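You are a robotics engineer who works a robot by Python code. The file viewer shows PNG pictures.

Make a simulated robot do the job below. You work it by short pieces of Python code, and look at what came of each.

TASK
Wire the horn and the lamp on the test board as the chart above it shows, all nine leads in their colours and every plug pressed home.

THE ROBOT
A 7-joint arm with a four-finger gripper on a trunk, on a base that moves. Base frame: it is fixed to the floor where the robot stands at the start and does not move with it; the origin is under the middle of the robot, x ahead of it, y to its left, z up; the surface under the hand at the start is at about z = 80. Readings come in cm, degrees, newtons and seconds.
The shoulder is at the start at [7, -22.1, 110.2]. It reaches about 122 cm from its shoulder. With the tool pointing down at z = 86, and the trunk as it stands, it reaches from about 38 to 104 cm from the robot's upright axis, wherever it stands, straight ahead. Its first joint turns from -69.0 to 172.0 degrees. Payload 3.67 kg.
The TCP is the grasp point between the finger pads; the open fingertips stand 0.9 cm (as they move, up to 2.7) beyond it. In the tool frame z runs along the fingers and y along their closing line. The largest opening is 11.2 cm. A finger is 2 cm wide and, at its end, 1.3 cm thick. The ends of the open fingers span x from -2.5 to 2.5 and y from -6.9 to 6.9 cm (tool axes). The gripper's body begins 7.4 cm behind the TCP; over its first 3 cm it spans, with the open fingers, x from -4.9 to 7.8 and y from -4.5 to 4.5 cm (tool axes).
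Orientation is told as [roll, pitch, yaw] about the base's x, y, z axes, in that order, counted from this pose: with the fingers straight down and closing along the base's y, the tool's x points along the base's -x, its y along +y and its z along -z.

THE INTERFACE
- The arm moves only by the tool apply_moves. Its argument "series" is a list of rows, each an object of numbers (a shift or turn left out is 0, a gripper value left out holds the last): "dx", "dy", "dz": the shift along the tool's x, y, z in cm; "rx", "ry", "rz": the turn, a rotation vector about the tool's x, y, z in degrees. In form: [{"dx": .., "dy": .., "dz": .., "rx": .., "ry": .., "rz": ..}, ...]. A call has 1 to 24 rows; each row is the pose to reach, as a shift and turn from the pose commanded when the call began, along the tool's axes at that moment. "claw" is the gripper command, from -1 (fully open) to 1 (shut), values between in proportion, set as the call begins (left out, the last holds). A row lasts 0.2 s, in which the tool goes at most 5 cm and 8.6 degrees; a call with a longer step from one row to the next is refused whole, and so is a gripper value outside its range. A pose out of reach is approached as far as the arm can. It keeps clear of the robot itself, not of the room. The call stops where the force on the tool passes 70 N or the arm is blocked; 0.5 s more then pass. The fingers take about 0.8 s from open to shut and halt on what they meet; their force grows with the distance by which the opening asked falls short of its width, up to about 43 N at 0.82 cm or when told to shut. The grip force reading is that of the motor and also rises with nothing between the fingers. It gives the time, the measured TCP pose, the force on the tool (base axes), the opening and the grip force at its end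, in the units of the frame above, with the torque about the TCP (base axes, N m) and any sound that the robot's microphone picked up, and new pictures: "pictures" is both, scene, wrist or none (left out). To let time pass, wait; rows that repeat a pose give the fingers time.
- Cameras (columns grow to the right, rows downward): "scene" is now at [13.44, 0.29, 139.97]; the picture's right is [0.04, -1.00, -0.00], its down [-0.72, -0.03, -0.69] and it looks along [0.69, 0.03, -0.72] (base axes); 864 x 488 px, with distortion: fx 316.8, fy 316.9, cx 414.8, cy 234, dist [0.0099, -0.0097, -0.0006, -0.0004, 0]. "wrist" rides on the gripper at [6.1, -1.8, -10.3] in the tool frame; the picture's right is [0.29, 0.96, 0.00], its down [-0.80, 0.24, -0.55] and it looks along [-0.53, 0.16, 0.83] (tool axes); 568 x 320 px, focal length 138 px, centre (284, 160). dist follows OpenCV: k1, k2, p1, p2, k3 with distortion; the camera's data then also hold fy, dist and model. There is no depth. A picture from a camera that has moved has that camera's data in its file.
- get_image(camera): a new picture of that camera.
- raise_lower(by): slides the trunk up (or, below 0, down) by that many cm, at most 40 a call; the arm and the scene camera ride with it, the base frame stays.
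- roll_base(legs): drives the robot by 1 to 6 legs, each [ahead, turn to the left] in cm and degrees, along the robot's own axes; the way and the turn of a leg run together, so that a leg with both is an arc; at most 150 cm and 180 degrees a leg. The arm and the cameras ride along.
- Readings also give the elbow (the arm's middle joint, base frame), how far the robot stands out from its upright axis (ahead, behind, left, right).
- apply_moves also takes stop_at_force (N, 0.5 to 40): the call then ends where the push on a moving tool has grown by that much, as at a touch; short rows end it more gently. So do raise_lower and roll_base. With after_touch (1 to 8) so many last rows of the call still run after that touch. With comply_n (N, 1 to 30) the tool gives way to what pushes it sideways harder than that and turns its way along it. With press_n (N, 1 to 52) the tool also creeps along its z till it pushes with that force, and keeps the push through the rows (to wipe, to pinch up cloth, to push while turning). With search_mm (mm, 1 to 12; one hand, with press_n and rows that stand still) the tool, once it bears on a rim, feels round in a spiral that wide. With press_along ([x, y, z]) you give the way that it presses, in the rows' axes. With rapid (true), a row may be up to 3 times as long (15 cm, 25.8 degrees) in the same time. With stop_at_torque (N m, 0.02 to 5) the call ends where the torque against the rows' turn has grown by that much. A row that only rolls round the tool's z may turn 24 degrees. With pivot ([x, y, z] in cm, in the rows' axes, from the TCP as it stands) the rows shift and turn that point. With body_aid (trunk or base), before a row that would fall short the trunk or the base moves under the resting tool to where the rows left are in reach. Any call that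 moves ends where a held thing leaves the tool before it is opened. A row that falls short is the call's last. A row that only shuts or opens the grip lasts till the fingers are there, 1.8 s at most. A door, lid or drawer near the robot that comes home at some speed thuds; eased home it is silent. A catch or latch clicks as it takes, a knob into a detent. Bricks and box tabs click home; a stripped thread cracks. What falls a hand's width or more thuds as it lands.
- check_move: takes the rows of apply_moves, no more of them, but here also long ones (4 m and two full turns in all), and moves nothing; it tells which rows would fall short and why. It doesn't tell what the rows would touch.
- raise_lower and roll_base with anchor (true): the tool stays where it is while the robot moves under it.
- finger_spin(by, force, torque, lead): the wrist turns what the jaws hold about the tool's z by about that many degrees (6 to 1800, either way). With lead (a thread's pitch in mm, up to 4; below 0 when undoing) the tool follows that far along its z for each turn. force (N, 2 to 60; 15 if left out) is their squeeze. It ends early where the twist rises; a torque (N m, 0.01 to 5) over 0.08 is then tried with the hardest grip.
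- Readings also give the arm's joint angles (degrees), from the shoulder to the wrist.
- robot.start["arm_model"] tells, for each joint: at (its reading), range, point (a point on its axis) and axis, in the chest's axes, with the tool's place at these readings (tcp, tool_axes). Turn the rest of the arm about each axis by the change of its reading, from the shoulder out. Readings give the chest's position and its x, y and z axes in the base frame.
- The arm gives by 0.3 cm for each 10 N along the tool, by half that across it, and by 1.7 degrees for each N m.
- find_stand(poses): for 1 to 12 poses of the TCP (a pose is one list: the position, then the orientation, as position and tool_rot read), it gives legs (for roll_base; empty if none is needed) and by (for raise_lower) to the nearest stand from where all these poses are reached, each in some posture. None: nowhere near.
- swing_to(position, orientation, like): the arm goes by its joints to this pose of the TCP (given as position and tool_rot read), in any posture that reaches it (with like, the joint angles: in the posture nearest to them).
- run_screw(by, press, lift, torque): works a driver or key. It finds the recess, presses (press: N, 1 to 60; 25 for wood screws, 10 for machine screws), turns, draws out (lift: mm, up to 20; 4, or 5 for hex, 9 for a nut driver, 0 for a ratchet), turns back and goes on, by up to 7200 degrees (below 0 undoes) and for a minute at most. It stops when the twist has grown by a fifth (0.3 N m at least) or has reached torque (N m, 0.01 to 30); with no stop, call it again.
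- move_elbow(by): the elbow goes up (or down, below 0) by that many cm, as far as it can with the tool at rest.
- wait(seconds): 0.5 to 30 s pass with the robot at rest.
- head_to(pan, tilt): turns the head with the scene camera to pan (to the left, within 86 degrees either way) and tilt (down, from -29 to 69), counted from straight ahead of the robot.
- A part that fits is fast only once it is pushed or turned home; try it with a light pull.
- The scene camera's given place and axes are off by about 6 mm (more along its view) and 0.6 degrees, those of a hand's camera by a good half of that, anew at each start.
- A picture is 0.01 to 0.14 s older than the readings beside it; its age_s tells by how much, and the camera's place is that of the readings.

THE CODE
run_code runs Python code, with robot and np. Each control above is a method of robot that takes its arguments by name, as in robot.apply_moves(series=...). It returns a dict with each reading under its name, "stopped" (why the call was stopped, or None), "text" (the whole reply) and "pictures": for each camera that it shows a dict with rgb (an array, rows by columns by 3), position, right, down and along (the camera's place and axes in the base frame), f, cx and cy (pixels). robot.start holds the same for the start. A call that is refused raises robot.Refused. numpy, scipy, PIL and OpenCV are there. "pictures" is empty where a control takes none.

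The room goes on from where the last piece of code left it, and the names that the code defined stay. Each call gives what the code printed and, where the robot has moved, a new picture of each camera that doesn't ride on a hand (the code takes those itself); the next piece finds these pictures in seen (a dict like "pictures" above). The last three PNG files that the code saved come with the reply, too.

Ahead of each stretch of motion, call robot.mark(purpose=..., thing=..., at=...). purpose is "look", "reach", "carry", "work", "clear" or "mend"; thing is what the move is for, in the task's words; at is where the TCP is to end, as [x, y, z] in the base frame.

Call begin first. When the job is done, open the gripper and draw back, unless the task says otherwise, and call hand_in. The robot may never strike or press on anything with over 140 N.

Request:
begin()

```text
The code runs in /workdir/runs/start0.
time: 0.0
position: [63.54, 3.85, 128.68]
tool_rot: [0.0, 0.0, 0.0]
contact_force: [-0.7, -0.4, -0.2]
wrist_torque: [-0.01, -0.02, 0.02]
gripper_width: 11.21
finger_force: 0.0
joint angles: [165.6, 0.3, 30.6, 92.7, -7.7, -75.1, 31.7]
elbow: [22.88, -20.55, 159.68]
trunk travel left (down, up): [-55.0, 29.0]
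robot x, y, heading: [-0.07, -0.1, 0.3]
stands out: [69.5, 28.0, 30.0, 30.0]
chest position: [-0.03, 0.04, 110.16]
chest axes: [[1.0, 0.0, -0.0001], [0.0, 1.0, 0.0002], [0.0001, -0.0002, 1.0]]
head pan, tilt: [2.1, 46.4]
at 0 s; pictures: scene
```

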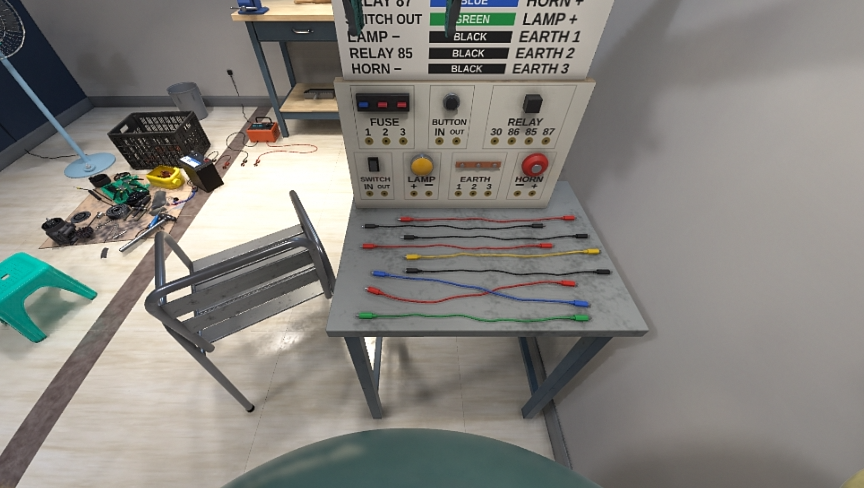

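```python
from PIL import Image
import cv2, json
print({k:(v if k not in('pictures','text') else '...') for k,v in robot.start.items()})
p=robot.start['pictures']
for k,v in p.items():
    print(k,{a:b for a,b in v.items() if a!='rgb'})
s=robot.get_image(camera='scene'); w=robot.get_image(camera='wrist')
print(s.keys())
print(s['text']); print(w['text'])
S0=s['pictures']['scene']; W0=w['pictures']['wrist']
Image.fromarray(S0['rgb']).crop((300,0,680,350)).resize((1520,1400),Image.LANCZOS).save('s0.png')
Image.fromarray(W0['rgb']).resize((1420,800),Image.LANCZOS).save('w0.png')
```

```text
{'stopped': None, 'text': '...', 'time': 0.0, 'position': [63.54, 3.85, 128.68], 'tool_rot': [0.0, 0.0, 0.0], 'contact_force': [-0.7, -0.4, -0.2], 'wrist_torque': [-0.01, -0.02, 0.02], 'gripper_width': 11.21, 'finger_force': 0.0, 'joint angles': [165.6, 0.3, 30.6, 92.7, -7.7, -75.1, 31.7], 'elbow': [22.88, -20.55, 159.68], 'trunk travel left (down, up)': [-55.0, 29.0], 'robot x, y, heading': [-0.07, -0.1, 0.3], 'stands out': [69.5, 28.0, 30.0, 30.0], 'chest position': [-0.03, 0.04, 110.16], 'chest axes': [[1.0, 0.0, -0.0001], [0.0, 1.0, 0.0002], [0.0001, -0.0002, 1.0]], 'head pan, tilt': [2.1, 46.4], 'pictures': '...', 'arm_model': {'at': [165.61, 0.26, 30.58, 92.72, -7.75, -75.07, 31.75], 'range': [[-66.0, 170.0], [-23.0, 147.0], [-147.0, 147.0], [2.0, 144.0], [-164.0, 164.0], [-115.0, 115.0], [-172.0, 172.0]], 'point': [[6.99, -13.6, 0.01], [6.99, -22.13, 0.01], [10.86, -22.2, 15.12], [22.95, -20.49, 49.61], [36.63, -12.61, 49.16], [63.45, 3.98, 40.75], [63.45, 3.98, 35.25]], 'axis': [[0.0, -1.0, 0.0002], [0.9687, 0.0, -0.2484], [0.2484, -0.0043, 0.9686], [-0.4918, 0.8609, 0.13], [0.8218, 0.5083, -0.2574], [0.5261, -0.8504, 0.0003], [0.0004, -0.0001, -1.0]], 'slides': [False, False, False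, False, False, False, False], 'tcp': [63.46, 3.97, 18.6], 'tool_axes': [[-1.0, 0.0001, -0.0004], [0.0001, 1.0, -0.0001], [0.0004, -0.0001, -1.0]]}}
scene {'position': array([ 13.44,   0.29, 139.97]), 'right': array([ 3.750e-02, -9.993e-01, -2.000e-04]), 'down': array([-0.724 , -0.027 , -0.6892]), 'along': array([ 0.6887,  0.026 , -0.7245]), 'f': 316.8, 'cx': 414.8, 'cy': 234.0, 'fy': 316.9, 'dist': array([ 0.0099, -0.0097, -0.0006, -0.0004,  0.    ]), 'model': 'radial', 'age_s': 0.023}
wrist {'position': array([ 57.37,   2.15, 139.05]), 'right': array([-2.879e-01,  9.576e-01,  9.000e-04]), 'down': array([0.7976, 0.2394, 0.5538]), 'along': array([ 0.5301,  0.1602, -0.8327]), 'f': 137.8, 'cx': 284.0, 'cy': 160.0, 'age_s': 0.033}
dict_keys(['stopped', 'text', 'taken', 'pictures'])
taken
taken
at 0 s; pictures: s0.png, w0.png
```

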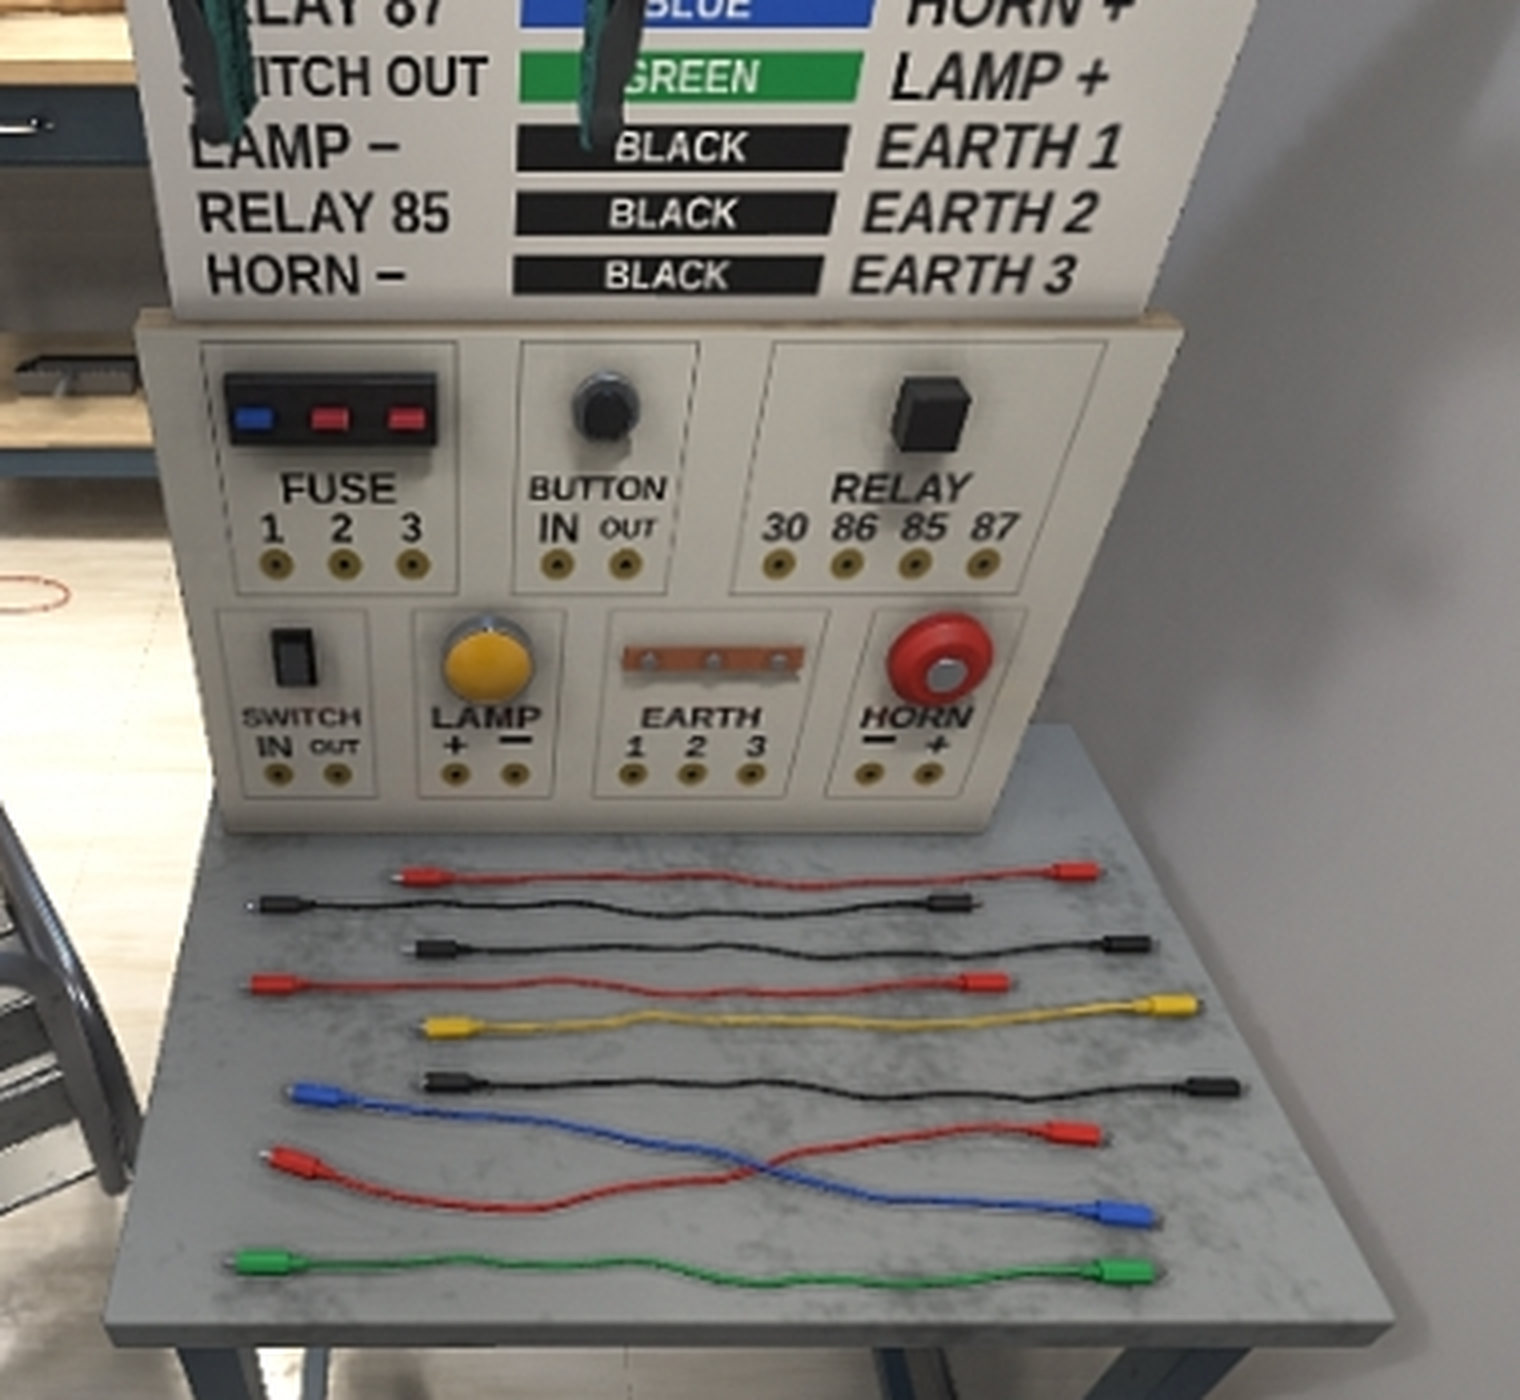

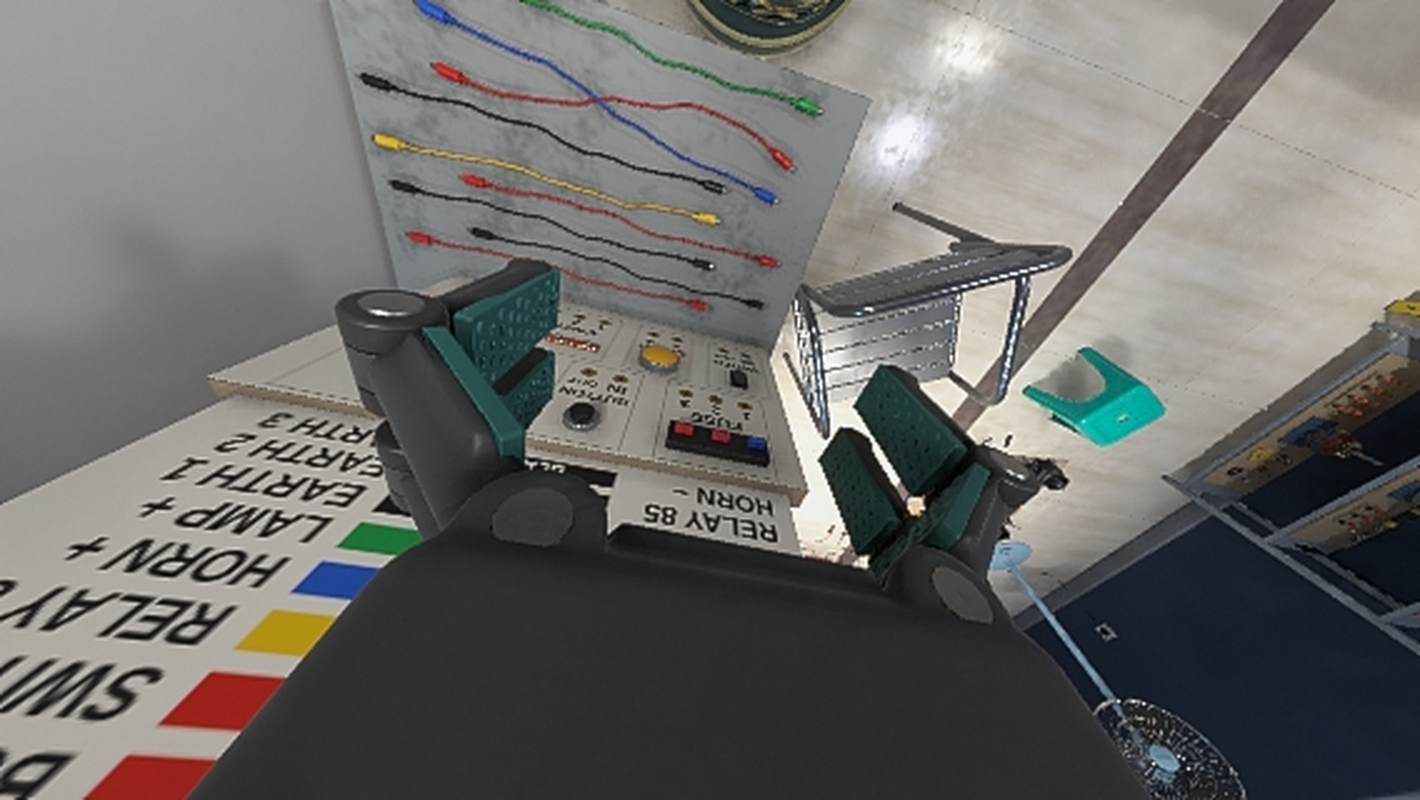

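```python
robot.mark(purpose='look',thing='chart',at=robot.start['position'])
r=robot.head_to(pan=-3,tilt=24)
print(r['text'])
S1=r['pictures']['scene']
Image.fromarray(S1['rgb']).crop((250,0,650,400)).resize((1400,1400),Image.LANCZOS).save('s1.png')
```

```text
time: 1.3
position: [63.55, 3.85, 128.68]
tool_rot: [0.0, 0.0, 0.0]
contact_force: [0.5, -0.3, 0.7]
wrist_torque: [0.0, 0.04, -0.02]
gripper_width: 11.21
finger_force: 0.0
joint angles: [165.6, 0.3, 30.6, 92.7, -7.7, -75.1, 31.7]
elbow: [22.88, -20.55, 159.68]
trunk travel left (down, up): [-55.0, 29.0]
robot x, y, heading: [-0.07, -0.1, 0.3]
stands out: [69.5, 28.0, 30.0, 30.0]
chest position: [-0.02, 0.04, 110.16]
chest axes: [[1.0, 0.0, -0.0001], [0.0, 1.0, 0.0002], [0.0001, -0.0002, 1.0]]
head pan, tilt: [-3.0, 24.1]
at 1 s; pictures: scene, s1.png
```

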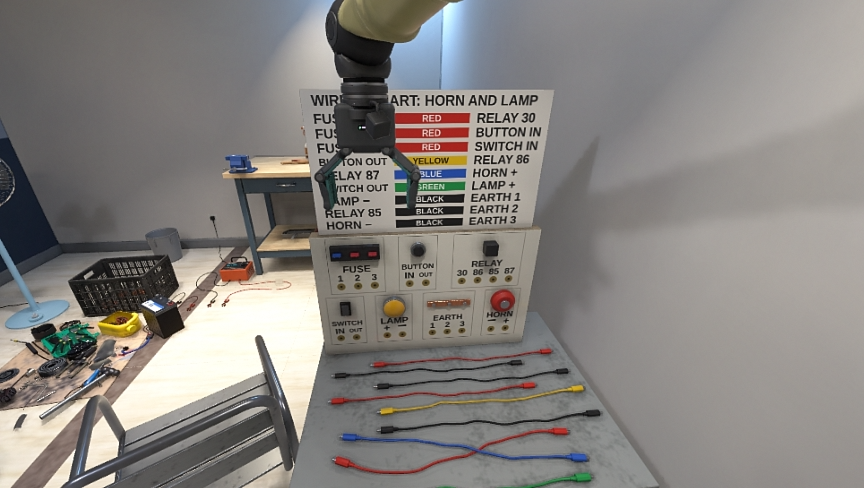

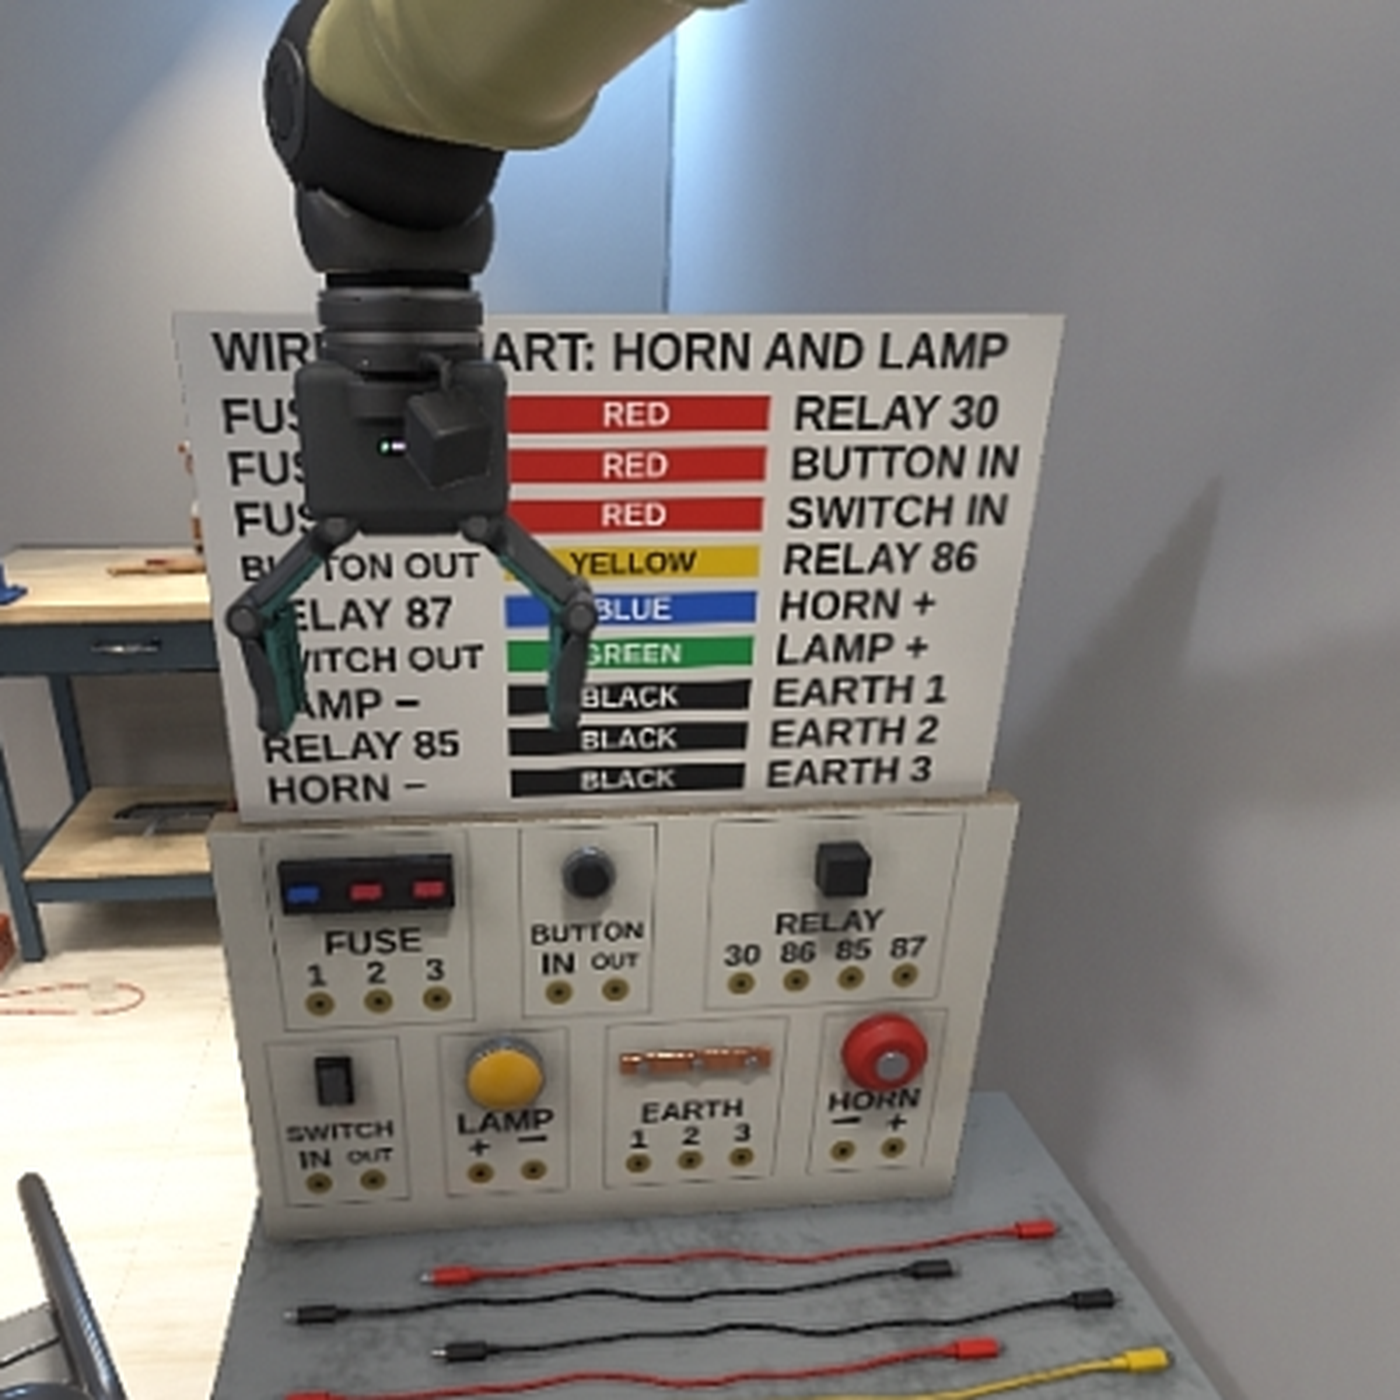

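```python
from scipy.spatial.transform import Rotation as Rot
np.set_printoptions(precision=2,suppress=True,linewidth=160)
def Kd(c):
    K=np.array([[c['f'],0,c['cx']],[0,c.get('fy',c['f']),c['cy']],[0,0,1.]])
    d=np.array(c.get('dist',np.zeros(5)),float)
    return K,d
def Rc(c):
    M=np.array([c['right'],c['down'],c['along']],float).T
    U,_,Vt=np.linalg.svd(M); return U@Vt
def ray(c,uv):
    K,d=Kd(c)
    n=cv2.undistortPoints(np.array(uv,float).reshape(1,1,2),K,d).ravel()
    v=Rc(c)@np.array([n[0],n[1],1]); return np.array(c['position'],float),v/np.linalg.norm(v)
def onz(c,uv,z):
    o,v=ray(c,uv); return o+v*(z-o[2])/v[2]
def onplane(c,uv,p,n):
    o,v=ray(c,uv); return o+v*np.dot(p-o,n)/np.dot(v,n)
def proj(c,P):
    K,d=Kd(c); P=np.atleast_2d(np.array(P,float))
    Q=(P-np.array(c['position']))@Rc(c)
    uv,_=cv2.projectPoints(Q,np.zeros(3),np.zeros(3),K,d); return uv.reshape(-1,2)
def tri(obs):
    A=np.zeros((3,3));b=np.zeros(3)
    rs=[ray(c,uv) for c,uv in obs]
    for o,v in rs:
        M=np.eye(3)-np.outer(v,v);A+=M;b+=M@o
    P=np.linalg.solve(A,b)
    return P,[np.linalg.norm(np.cross(P-o,v)) for o,v in rs]
from PIL import ImageDraw
def zoom(c,box,s,name,pts=None,grid=10,resample=Image.BICUBIC):
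    x0,y0,x1,y1=[int(round(b)) for b in box]
    im=Image.fromarray(c['rgb']).crop((x0,y0,x1,y1)).resize((int((x1-x0)*s),int((y1-y0)*s)),resample)
    d=ImageDraw.Draw(im)
    if grid:
        for x in range((x0//grid+1)*grid,x1,grid):
            X=(x+.5-x0)*s; d.line([(X,0),(X,8)],fill=(255,255,0)); d.text((X+2,8),str(x),fill=(255,255,0))
        for y in range((y0//grid+1)*grid,y1,grid):
            Y=(y+.5-y0)*s; d.line([(0,Y),(8,Y)],fill=(255,255,0)); d.text((10,Y-5),str(y),fill=(255,255,0))
    if pts is not None:
        for u,v in pts:
            X=(u+.5-x0)*s;Y=(v+.5-y0)*s
            d.line([(X-5,Y),(X+5,Y)],fill=(255,0,255));d.line([(X,Y-5),(X,Y+5)],fill=(255,0,255))
    if name: im.save(name)
    return im
zoom(S0,(340,70,600,215),6,'a.png')
zoom(S0,(340,200,630,335),5.5,'b.png')
zoom(W0,(200,90,340,210),10,'c.png')
print({a:b for a,b in S1.items() if a!='rgb'})
for uv in [(327,331),(648,331),(356,208),(546,208),(567,181)]:
    print(uv,onz(S0,uv,80))
```

```text
{'position': array([ 14.78,  -0.55, 143.56]), 'right': array([-0.05, -1.  , -0.  ]), 'down': array([-0.41,  0.02, -0.91]), 'along': array([ 0.91, -0.05, -0.41]), 'f': 316.8, 'cx': 414.8, 'cy': 234.0, 'fy': 316.9, 'dist': array([ 0.01, -0.01, -0.  , -0.  ,  0.  ]), 'model': 'radial', 'age_s': 0.052}
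(327, 331) [42.74 19.16 80.  ]
(648, 331) [ 45.15 -45.67  80.  ]
(356, 208) [79.98 19.46 80.  ]
(546, 208) [ 81.96 -34.28  80.  ]
(567, 181) [ 94.84 -43.86  80.  ]
at 1 s; pictures: a.png, b.png, c.png
```

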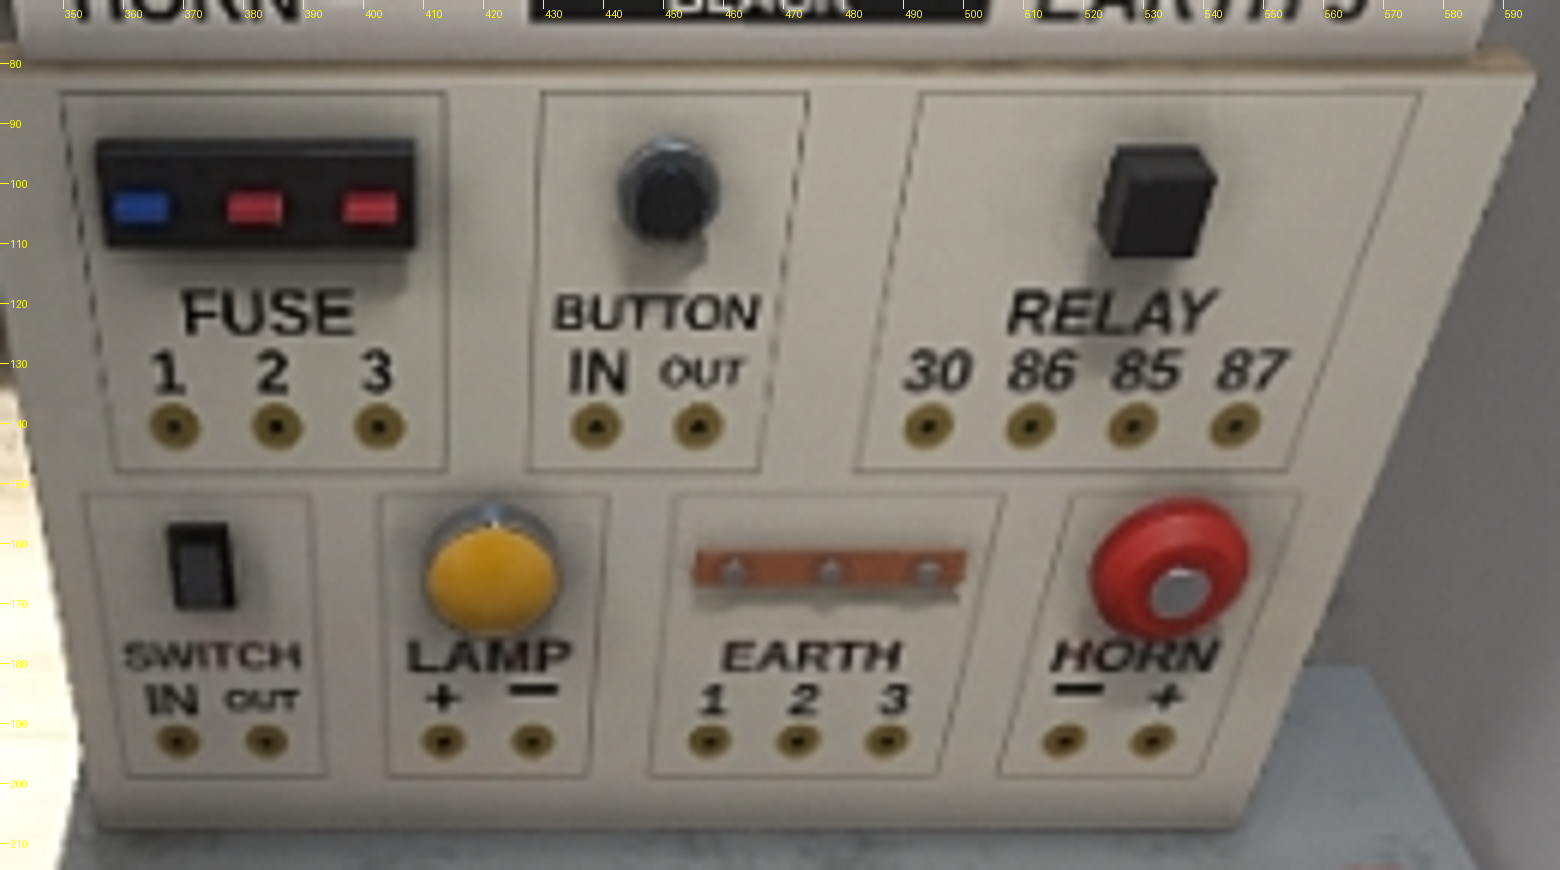

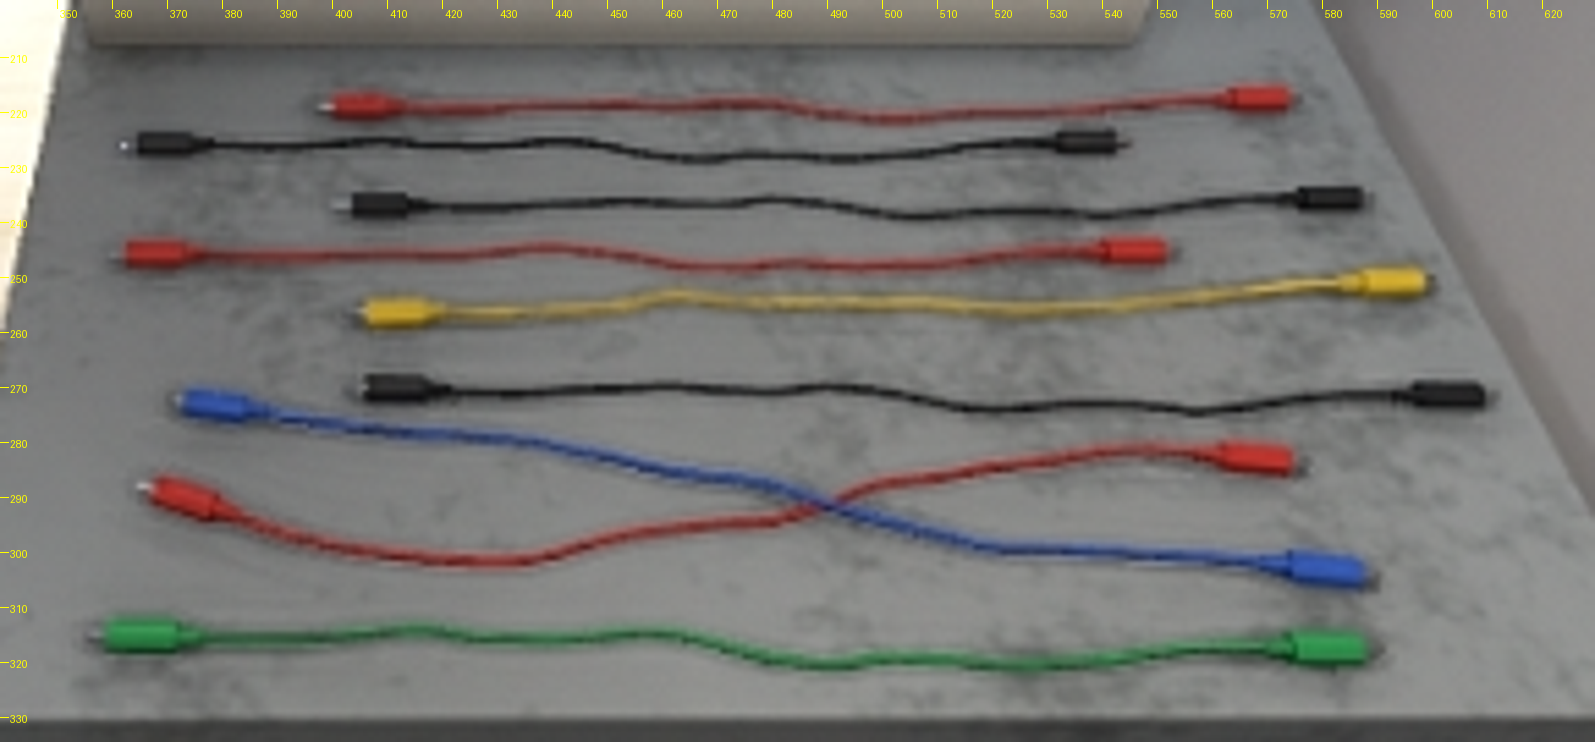

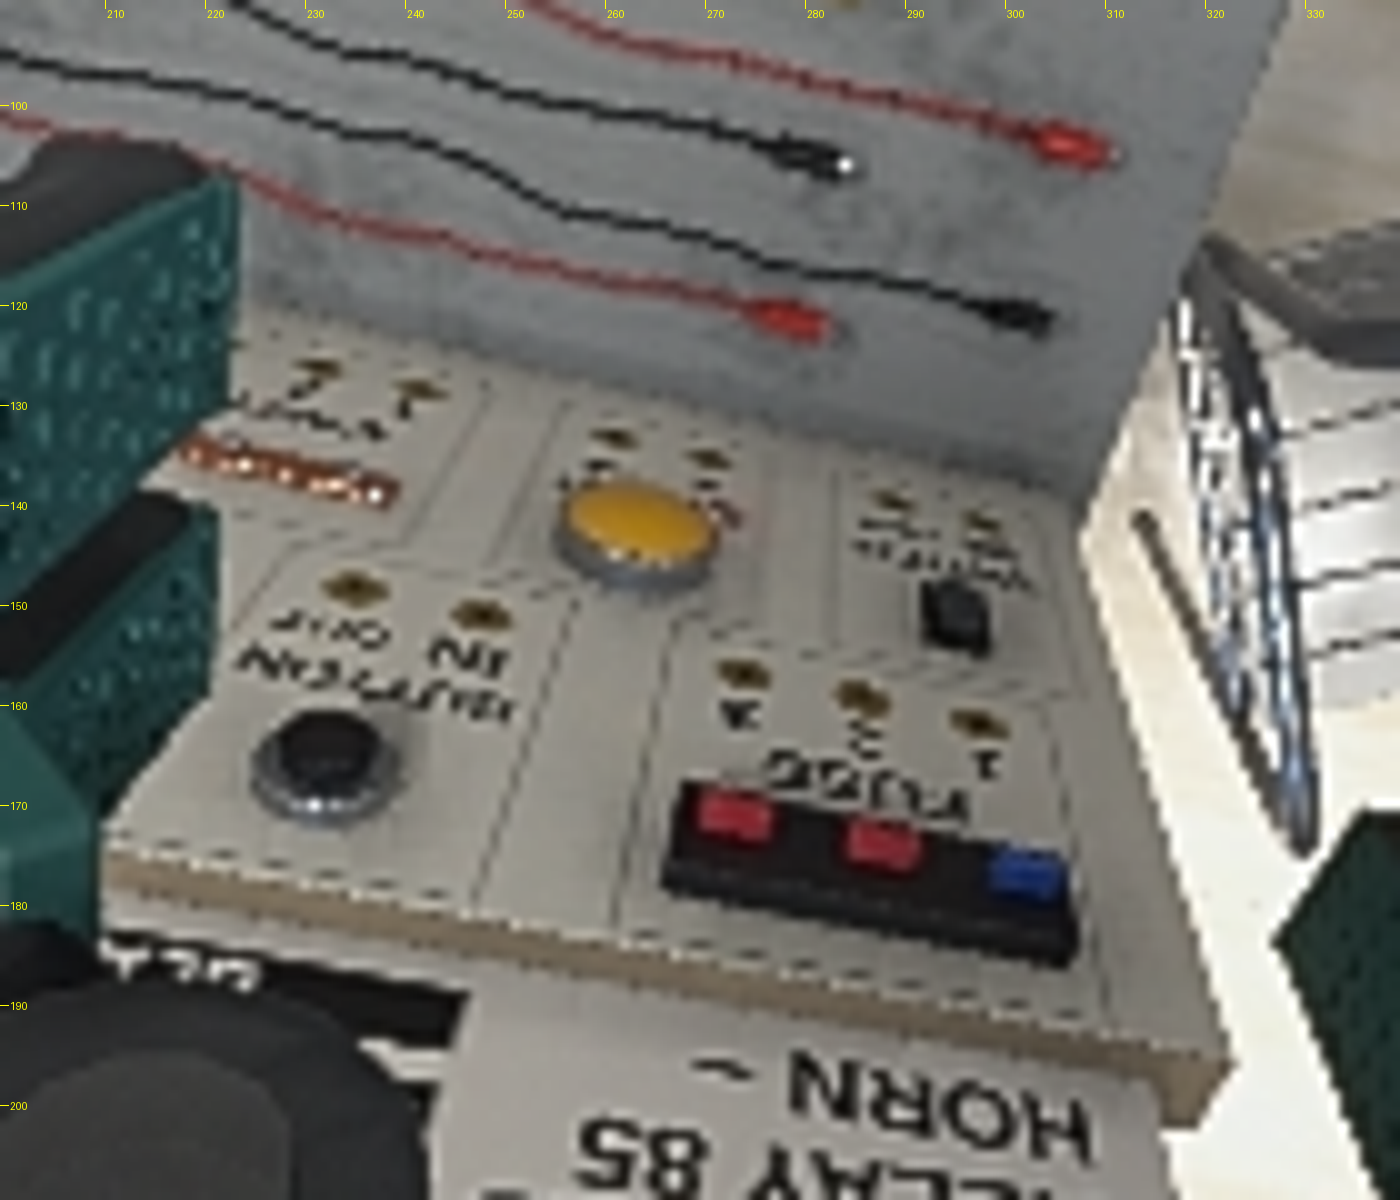

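```python
names=['F1','F2','F3','BIN','BOUT','R30','R86','R85','R87','SIN','SOUT','L+','L-','E1','E2','E3','H-','H+']
s0=dict(zip(names,[(368.5,140.5),(385.7,140.5),(402.8,140.5),(438.8,140.5),(455.8,140.5),(494.2,140.5),(511.3,140.5),(528.3,140.5),(545.3,140.5),(369.2,193),(384,193),(413.3,193),(428.2,193),(457.7,193),(472.5,193),(487.3,193),(516.8,193),(531.7,193)]))
w0={'F1':(297.4,161.8),'F2':(285.8,159.2),'F3':(273.9,156.8),'BIN':(247.8,150.9),'BOUT':(235.1,148.3),'SIN':(297.6,141.6),'SOUT':(288.8,139.5),'L+':(270.4,135.3),'L-':(260.9,133.2),'E1':(241.6,128.5),'E2':(231.5,126.4)}
for k in w0:
    print(k,*tri([(S0,s0[k]),(W0,w0[k])]))
# plugs
for a,b in [((404.5,218.6),(278.0,121.0)),((369,225.6),(301,120.5)),((408,236.6),(280.5,104.6)),((367.5,245.5),(306.3,103.5))]:
    print(*tri([(S0,a),(W0,b)]))
zoom(W0,(130,0,350,130),7,'c.png')
zoom(S1,(305,225,550,360),6,'a.png')
```

```text
F1 [ 81.26  13.99 100.55] [np.float64(0.11116308274282134), np.float64(0.11116308274282317)]
F2 [ 81.38   9.91 100.57] [np.float64(0.12513991670113392), np.float64(0.12513991670113314)]
F3 [ 81.67   5.86 100.48] [np.float64(0.13858234221532795), np.float64(0.13858234221532742)]
BIN [ 81.92  -2.74 100.49] [np.float64(0.13091688312432792), np.float64(0.13091688312433394)]
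BOUT [ 82.2   -6.79 100.39] [np.float64(0.14966646366237363), np.float64(0.14966646366236822)]
SIN [81.07 15.44 84.68] [np.float64(0.07047507475891505), np.float64(0.07047507475892095)]
SOUT [81.22 11.42 84.68] [np.float64(0.11267854407608317), np.float64(0.11267854407608419)]
L+ [81.68  3.38 84.53] [np.float64(0.1033150102874454), np.float64(0.10331501028744706)]
L- [81.96 -0.7  84.42] [np.float64(0.12618466500076544), np.float64(0.126184665000765)]
E1 [82.24 -8.79 84.41] [np.float64(0.16582151845139673), np.float64(0.16582151845139936)]
E2 [ 82.63 -12.92  84.21] [np.float64(0.16299694239373608), np.float64(0.16299694239373735)]
[76.33  5.34 79.84] [np.float64(0.15304461371745665), np.float64(0.153044613717457)]
[73.26 14.77 79.81] [np.float64(0.08971711603824913), np.float64(0.08971711603826032)]
[69.52  4.27 79.93] [np.float64(0.09868394873965086), np.float64(0.09868394873964904)]
[66.11 14.26 79.87] [np.float64(0.007900694321544362), np.float64(0.00790069432154361)]
at 1 s; pictures: c.png, a.png
```

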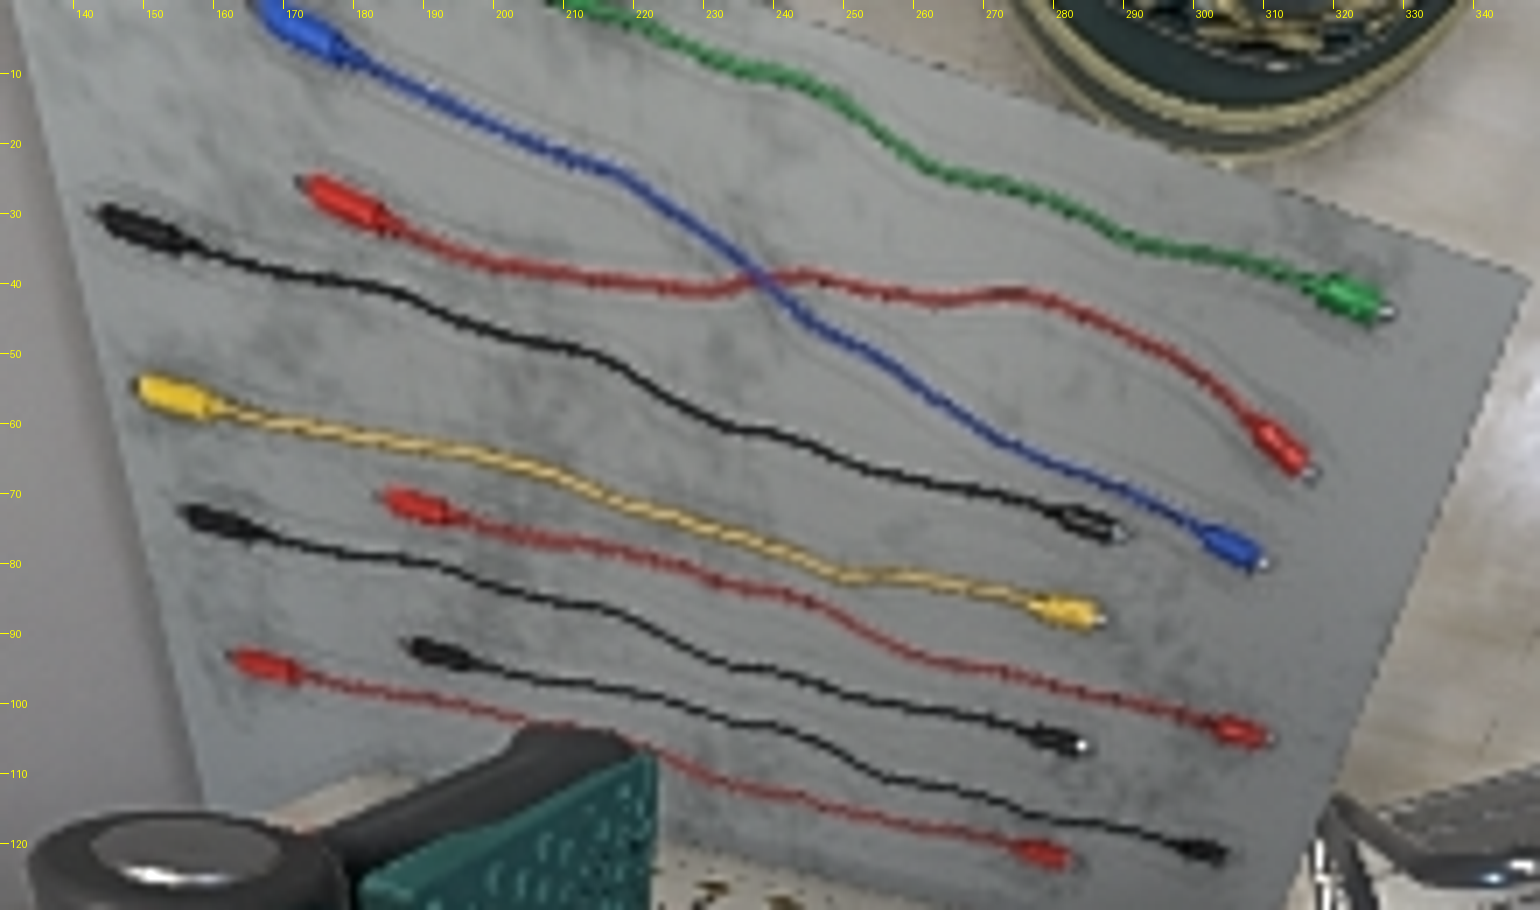

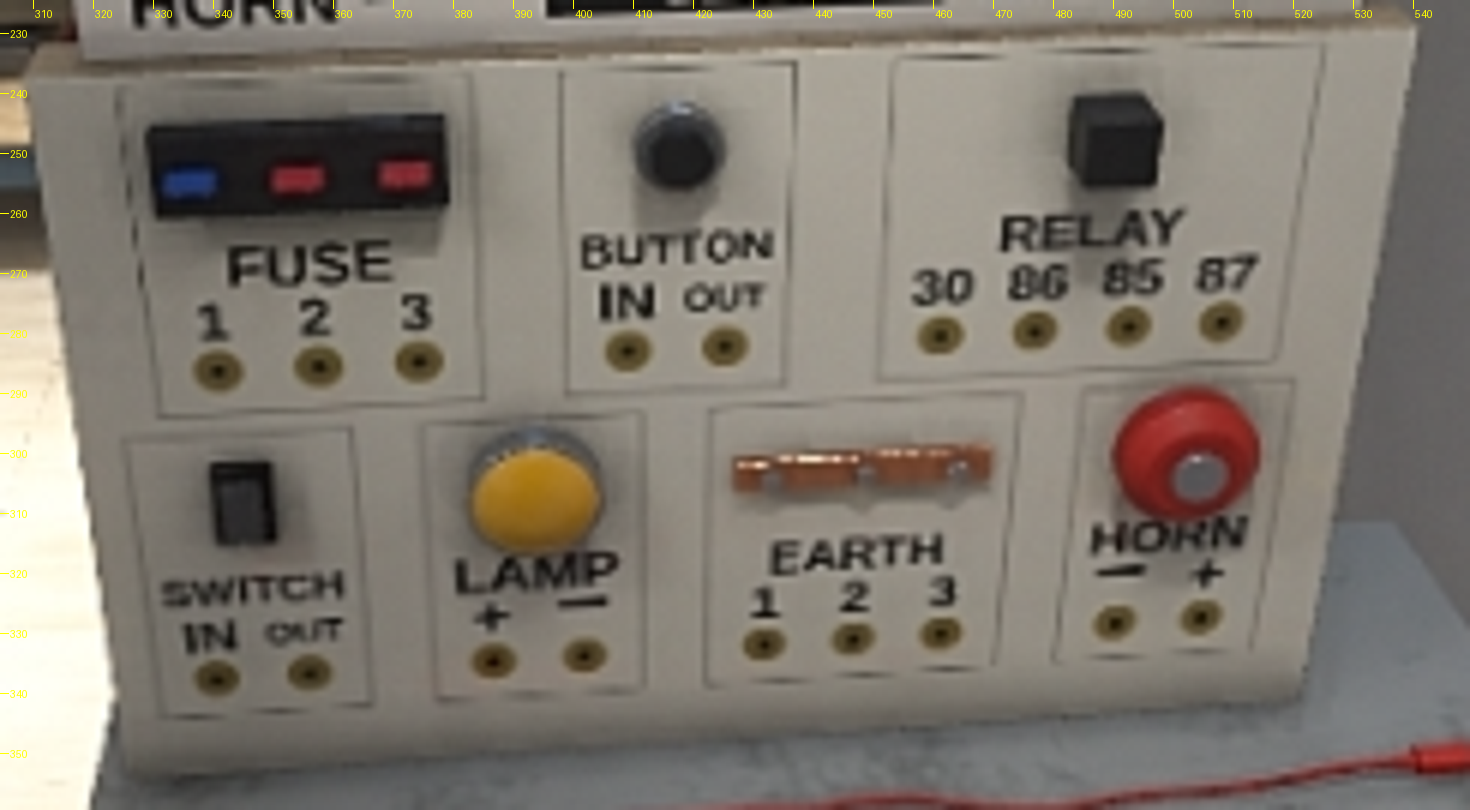

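```python
AM=robot.start['arm_model']
q_at=np.array(AM['at']); AX=np.array(AM['axis'],float); AX/=np.linalg.norm(AX,axis=1)[:,None]; PT=np.array(AM['point'],float)
RNG=np.array(AM['range']); TCP0=np.array(AM['tcp']); TA0=np.array(AM['tool_axes']).T
print(TA0)
def rv(a,t):
    K=np.array([[0,-a[2],a[1]],[a[2],0,-a[0]],[-a[1],a[0],0]]); return np.eye(3)+np.sin(t)*K+(1-np.cos(t))*K@K
def fk(q,chest=np.array([0,0,110.16]),yaw=0):
    R=rv([0,0,1],np.radians(yaw)); p=np.array(chest,float); pts=[];axs=[]
    for i in range(7):
        pts.append(R@PT[i]+p); axs.append(R@AX[i])
        Ri=rv(AX[i],np.radians(q[i]-q_at[i]))
        p=p+R@(PT[i]-Ri@PT[i]); R=R@Ri
    return R@TCP0+p,R@TA0,np.array(pts),np.array(axs)
R0=np.diag([-1.,1,-1])
def rpy2R(rpy): return Rot.from_euler('xyz',rpy,degrees=True).as_matrix()@R0
def R2rpy(R): return Rot.from_matrix(R@R0.T).as_euler('xyz',degrees=True)
def ik(p,R,q0,chest=np.array([0,0,110.16]),yaw=0,it=80):
    q=np.array(q0,float)
    for _ in range(it):
        P,Rq,pts,axs=fk(q,chest,yaw)
        e=np.r_[p-P,20*Rot.from_matrix(R@Rq.T).as_rotvec()]
        if np.linalg.norm(e)<.01: return q,True
        J=np.vstack([np.cross(axs,P-pts).T,20*axs.T])
        dq=J.T@np.linalg.solve(J@J.T+1*np.eye(6),e); dq=np.degrees(dq)
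        m=np.abs(dq).max()
        if m>20: dq*=20/m
        q=np.clip(q+dq,RNG[:,0],RNG[:,1])
    return q,False
def toolR(head,a,camtop=True):
    # head: azimuth of the plug's axis; a: lean of the fingers from the vertical
    h=np.array([np.cos(np.radians(head)),np.sin(np.radians(head)),0]); Z=np.array([0,0,1.]); a=np.radians(a)
    z=h*np.sin(a)-Z*np.cos(a); x=h*np.cos(a)+Z*np.sin(a)
    if not camtop: x=-x
    return np.array([x,np.cross(z,x),z]).T
print(fk(q_at)[2])
rng=np.random.default_rng(0)
def sols(p,R,n=60,chest=np.array([0,0,110.16]),yaw=0):
    out=[]
    for _ in range(n):
        q,ok=ik(np.array(p,float),R,rng.uniform(RNG[:,0],RNG[:,1]),chest,yaw)
        if ok: out.append((q,fk(q,chest,yaw)[2][3]))
    out.sort(key=lambda t:-t[1][2]); return out
for nm,p,h in [('L',(68,8,83.5),90),('ins',(77,-8,87.5),2.5),('R',(68,-32,83.5),-90)]:
    print(nm)
    for q,e in sols(p,toolR(h,68),50):
        if e[2]>95: print(q.round(0),e.round(0))
```

```text
[[-1.  0.  0.]
 [ 0.  1. -0.]
 [-0. -0. -1.]]
[[  6.99 -13.6  110.17]
 [  6.99 -22.13 110.17]
 [ 10.86 -22.2  125.28]
 [ 22.95 -20.49 159.77]
 [ 36.63 -12.61 159.32]
 [ 63.45   3.98 150.91]
 [ 63.45   3.98 145.41]]
L
[125. -11.   2. 109.  95. -70.  18.] [ 51. -12. 137.]
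[124.   1.  12. 109.  86. -57.  18.] [ 52. -22. 136.]
[ 124.    2.   13.  109.  -95.   56. -162.] [ 52. -23. 136.]
[125. -21.  -6. 109. 101. -81.  19.] [ 49.  -4. 135.]
[125. -23.  -8. 109. 102. -83.  20.] [ 49.  -2. 135.]
[125. -23.  -8. 109. 102. -83.  20.] [ 49.  -2. 135.]
[118.  18.  27. 109.  70. -39.  23.] [ 53. -36. 131.]
[117.  19.  28. 109.  69. -38.  24.] [ 53. -37. 130.]
[ 112.   27.   38.  109. -125.   28. -147.] [ 52. -44. 125.]
[ 102.   35.   52.  109. -154.   20. -125.] [ 51. -49. 118.]
[  99.   36.   56.  109. -164.   19. -116.] [ 50. -51. 115.]
[  99.   36.   56.  109. -164.   19. -116.] [ 50. -51. 115.]
[ 90.  40.  69. 109. 164.  19. -89.] [ 49. -53. 109.]
[ 90.  40.  69. 109. 164.  19. -89.] [ 49. -53. 109.]
[ 90.  40.  69. 108. -17. -19.  92.] [ 49. -53. 109.]
[ 86.  41.  73. 109. 154.  20. -80.] [ 48. -54. 107.]
[ 80.  42.  81. 108. -39. -23. 111.] [ 47. -55. 103.]
[ 68.  43.  96. 109. 122.  30. -55.] [ 45. -55.  96.]
ins
[133.  -6.  13. 124.  14.  61. 172.] [ 47. -16. 143.]
[ 135.  -19.    6.  124.   12.   58. -172.] [ 44.  -5. 142.]
[ 135.  -19.    6.  124.   12.   58. -172.] [ 44.  -5. 142.]
[ 135.  -19.    6.  124.   12.   58. -172.] [ 44.  -5. 142.]
[ 135.  -23.    3.  124.   11.   57. -167.] [ 43.  -2. 142.]
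[ 135.  -23.    3.  124.   11.   57. -167.] [ 43.  -2. 142.]
[ 135.  -23.    3.  124.   11.   57. -167.] [ 43.  -2. 142.]
[ 135.  -23.    3.  124.   11.   57. -167.] [ 43.  -2. 142.]
[116.  28.  41. 124.  13.  71. 129.] [ 51. -44. 128.]
[113.  30.  44. 124.  13.  72. 125.] [ 51. -46. 126.]
[106.  35.  52. 124.  12.  74. 117.] [ 50. -50. 121.]
[103.  37.  56. 124.  11.  74. 114.] [ 50. -51. 118.]
[ 99.  39.  61. 124.  10.  75. 109.] [ 49. -52. 115.]
[ 97.  40.  63. 124.  10.  75. 108.] [ 49. -53. 114.]
R
[125. -23.  -6. 108. 119.  57. 156.] [ 48.  -2. 135.]
[125. -23.  -6. 108. 119.  57. 156.] [ 48.  -2. 135.]
[125. -23.  -6. 108. 119.  57. 156.] [ 48.  -2. 135.]
[125. -23.  -6. 108. -61. -57. -24.] [ 48.  -2. 135.]
[125. -23.  -6. 108. -61. -57. -24.] [ 48.  -2. 135.]
[125. -23.  -6. 108. -61. -57. -24.] [ 48.  -2. 135.]
[125. -23.  -6. 108. -61. -57. -24.] [ 48.  -2. 135.]
[ 115.   21.   33.  108.  -97. -105.  -14.] [ 53. -39. 128.]
[ 113.   24.   36.  108.  -99. -109.  -15.] [ 53. -41. 126.]
[ 109.   28.   42.  108. -104. -114.  -16.] [ 52. -45. 123.]
[ 109.   29.   43.  108. -104. -115.  -16.] [ 52. -45. 123.]
[ 109.   29.   43.  108. -104. -115.  -16.] [ 52. -45. 123.]
[ 109.   29.   43.  108. -104. -115.  -16.] [ 52. -45. 123.]
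[ 109.   29.   43.  108. -104. -115.  -16.] [ 52. -45. 123.]
[ 109.   29.   43.  108. -104. -115.  -16.] [ 52. -45. 123.]
[ 109.   29.   43.  108. -104. -115.  -16.] [ 52. -45. 123.]
[ 109.   29.   43.  108. -104. -115.  -16.] [ 52. -45. 123.]
[109.  29.  43. 108.  76. 115. 164.] [ 52. -45. 123.]
[109.  29.  43. 108.  76. 115. 164.] [ 52. -45. 123.]
[109.  29.  43. 108.  76. 115. 164.] [ 52. -45. 123.]
[109.  29.  43. 108.  76. 115. 164.] [ 52. -45. 123.]
at 1 s; pictures: none, as the robot has not moved
```

```python
for uv in [(569,470),(556,420),(548,385)]: print('wall base',onz(S0,uv,0),onz(S0,uv,8))
print('chair',tri([(S0,(292,192)),(W0,(330,173))]),tri([(S0,(329,294)),(W0,(321,115))]),tri([(S0,(150,300)),(W0,(427,102))]))
def b2s(X,Y): return (340+X/5.5-.5,200+Y/5.5-.5)
PL={'redA':[((332,106),(390,106)),((1291,98),(1228,98))],
'blkA':[((137,144),(196,144)),((1117,142),(1056,142))],
'blkB':[((351,205),(410,205)),((1362,197),(1297,198))],
'redB':[((124,253),(187,253)),((1167,250),(1101,250))],
'yel':[((365,313),(430,313)),((1426,281),(1359,282))],
'blkC':[((363,387),(430,388)),((1484,396),(1411,394))],
'blue':[((181,401),(249,408)),((1366,573),(1288,565))],
'redC':[((152,490),(219,505)),((1293,460),(1220,455))],
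'green':[((104,635),(181,635)),((1367,649),(1286,647))]}
for k,v in PL.items():
    o=[]
    for f,b in v:
        F=onz(S0,b2s(*f),79.9);B=onz(S0,b2s(*b),79.9);d=F-B
        o.append((F[:2].round(1),round(np.linalg.norm(d),2),round(np.degrees(np.arctan2(d[1],d[0])))))
    print(k,o)
# board model
BP=np.array([81.9,-2.7,100.5]);by=np.radians(2.4);BN=np.array([np.cos(by),np.sin(by),0])
SK={k:onplane(S0,s0[k],BP,BN) for k in names}
BU=np.array([-np.sin(by),np.cos(by),0])
for k in names: print(k,SK[k],round(np.dot(SK[k]-SK['F1'],BU),2))
```

```text
wall base [ 32.4  -54.05   0.  ] [ 31.32 -50.94   8.  ]
wall base [ 48.27 -53.63   0.  ] [ 46.28 -50.54   8.  ]
wall base [ 61.28 -53.77   0.  ] [ 58.55 -50.68   8.  ]
chair (array([106.84,  50.87,  63.2 ]), [np.float64(0.11215915622453697), np.float64(0.1121591562245559)]) (array([75.84, 34.28, 41.6 ]), [np.float64(0.4581430715600177), np.float64(0.45814307156002054)]) (array([51.18, 64.18, 75.67]), [np.float64(0.472163929955582), np.float64(0.47216392995557016)])
redA [(array([76.1,  6.8]), np.float64(2.89), 92), (array([ 78.5, -41.1]), np.float64(3.14), -88)]
blkA [(array([73.1, 16.1]), np.float64(2.88), 92), (array([ 75. , -31.7]), np.float64(2.97), -88)]
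blkB [(array([69.4,  5.4]), np.float64(2.78), 92), (array([ 71.7, -42.4]), np.float64(3.09), -87)]
redB [(array([66. , 15.6]), np.float64(2.9), 92), (array([ 68. , -32.3]), np.float64(3.03), -88)]
yel [(array([62.9,  4.4]), np.float64(2.9), 92), (array([ 66.5, -43.5]), np.float64(3.05), -87)]
blkC [(array([58.8,  4.2]), np.float64(2.88), 91), (array([ 60.1, -43.7]), np.float64(3.07), -90)]
blue [(array([57.7, 11.9]), np.float64(2.95), 85), (array([ 51.2, -35.7]), np.float64(2.96), -95)]
redC [(array([53.2, 12.5]), np.float64(2.89), 78), (array([ 56.5, -34.5]), np.float64(2.95), -93)]
green [(array([46.6, 13.4]), np.float64(2.94), 92), (array([ 47.8, -34.6]), np.float64(3.05), -89)]
F1 [ 81.21  13.88 100.55] 0.0
F2 [ 81.38   9.78 100.55] -4.09
F3 [ 81.55   5.71 100.54] -8.17
BIN [ 81.91  -2.86 100.52] -16.76
BOUT [ 82.08  -6.92 100.5 ] -20.81
R30 [ 82.46 -16.08 100.47] -29.99
R86 [ 82.63 -20.17 100.45] -34.07
R85 [ 82.8  -24.23 100.44] -38.14
R87 [ 82.97 -28.29 100.42] -42.2
SIN [81.14 15.38 84.6 ] 1.51
SOUT [81.31 11.32 84.59] -2.56
L+ [81.65  3.27 84.56] -10.61
L- [81.82 -0.82 84.55] -14.71
E1 [82.16 -8.94 84.51] -22.84
E2 [ 82.33 -13.02  84.5 ] -26.92
E3 [ 82.5  -17.09  84.48] -31.0
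H- [ 82.84 -25.22  84.44] -39.13
H+ [ 83.02 -29.33  84.42] -43.24
at 1 s; pictures: none, as the robot has not moved
```

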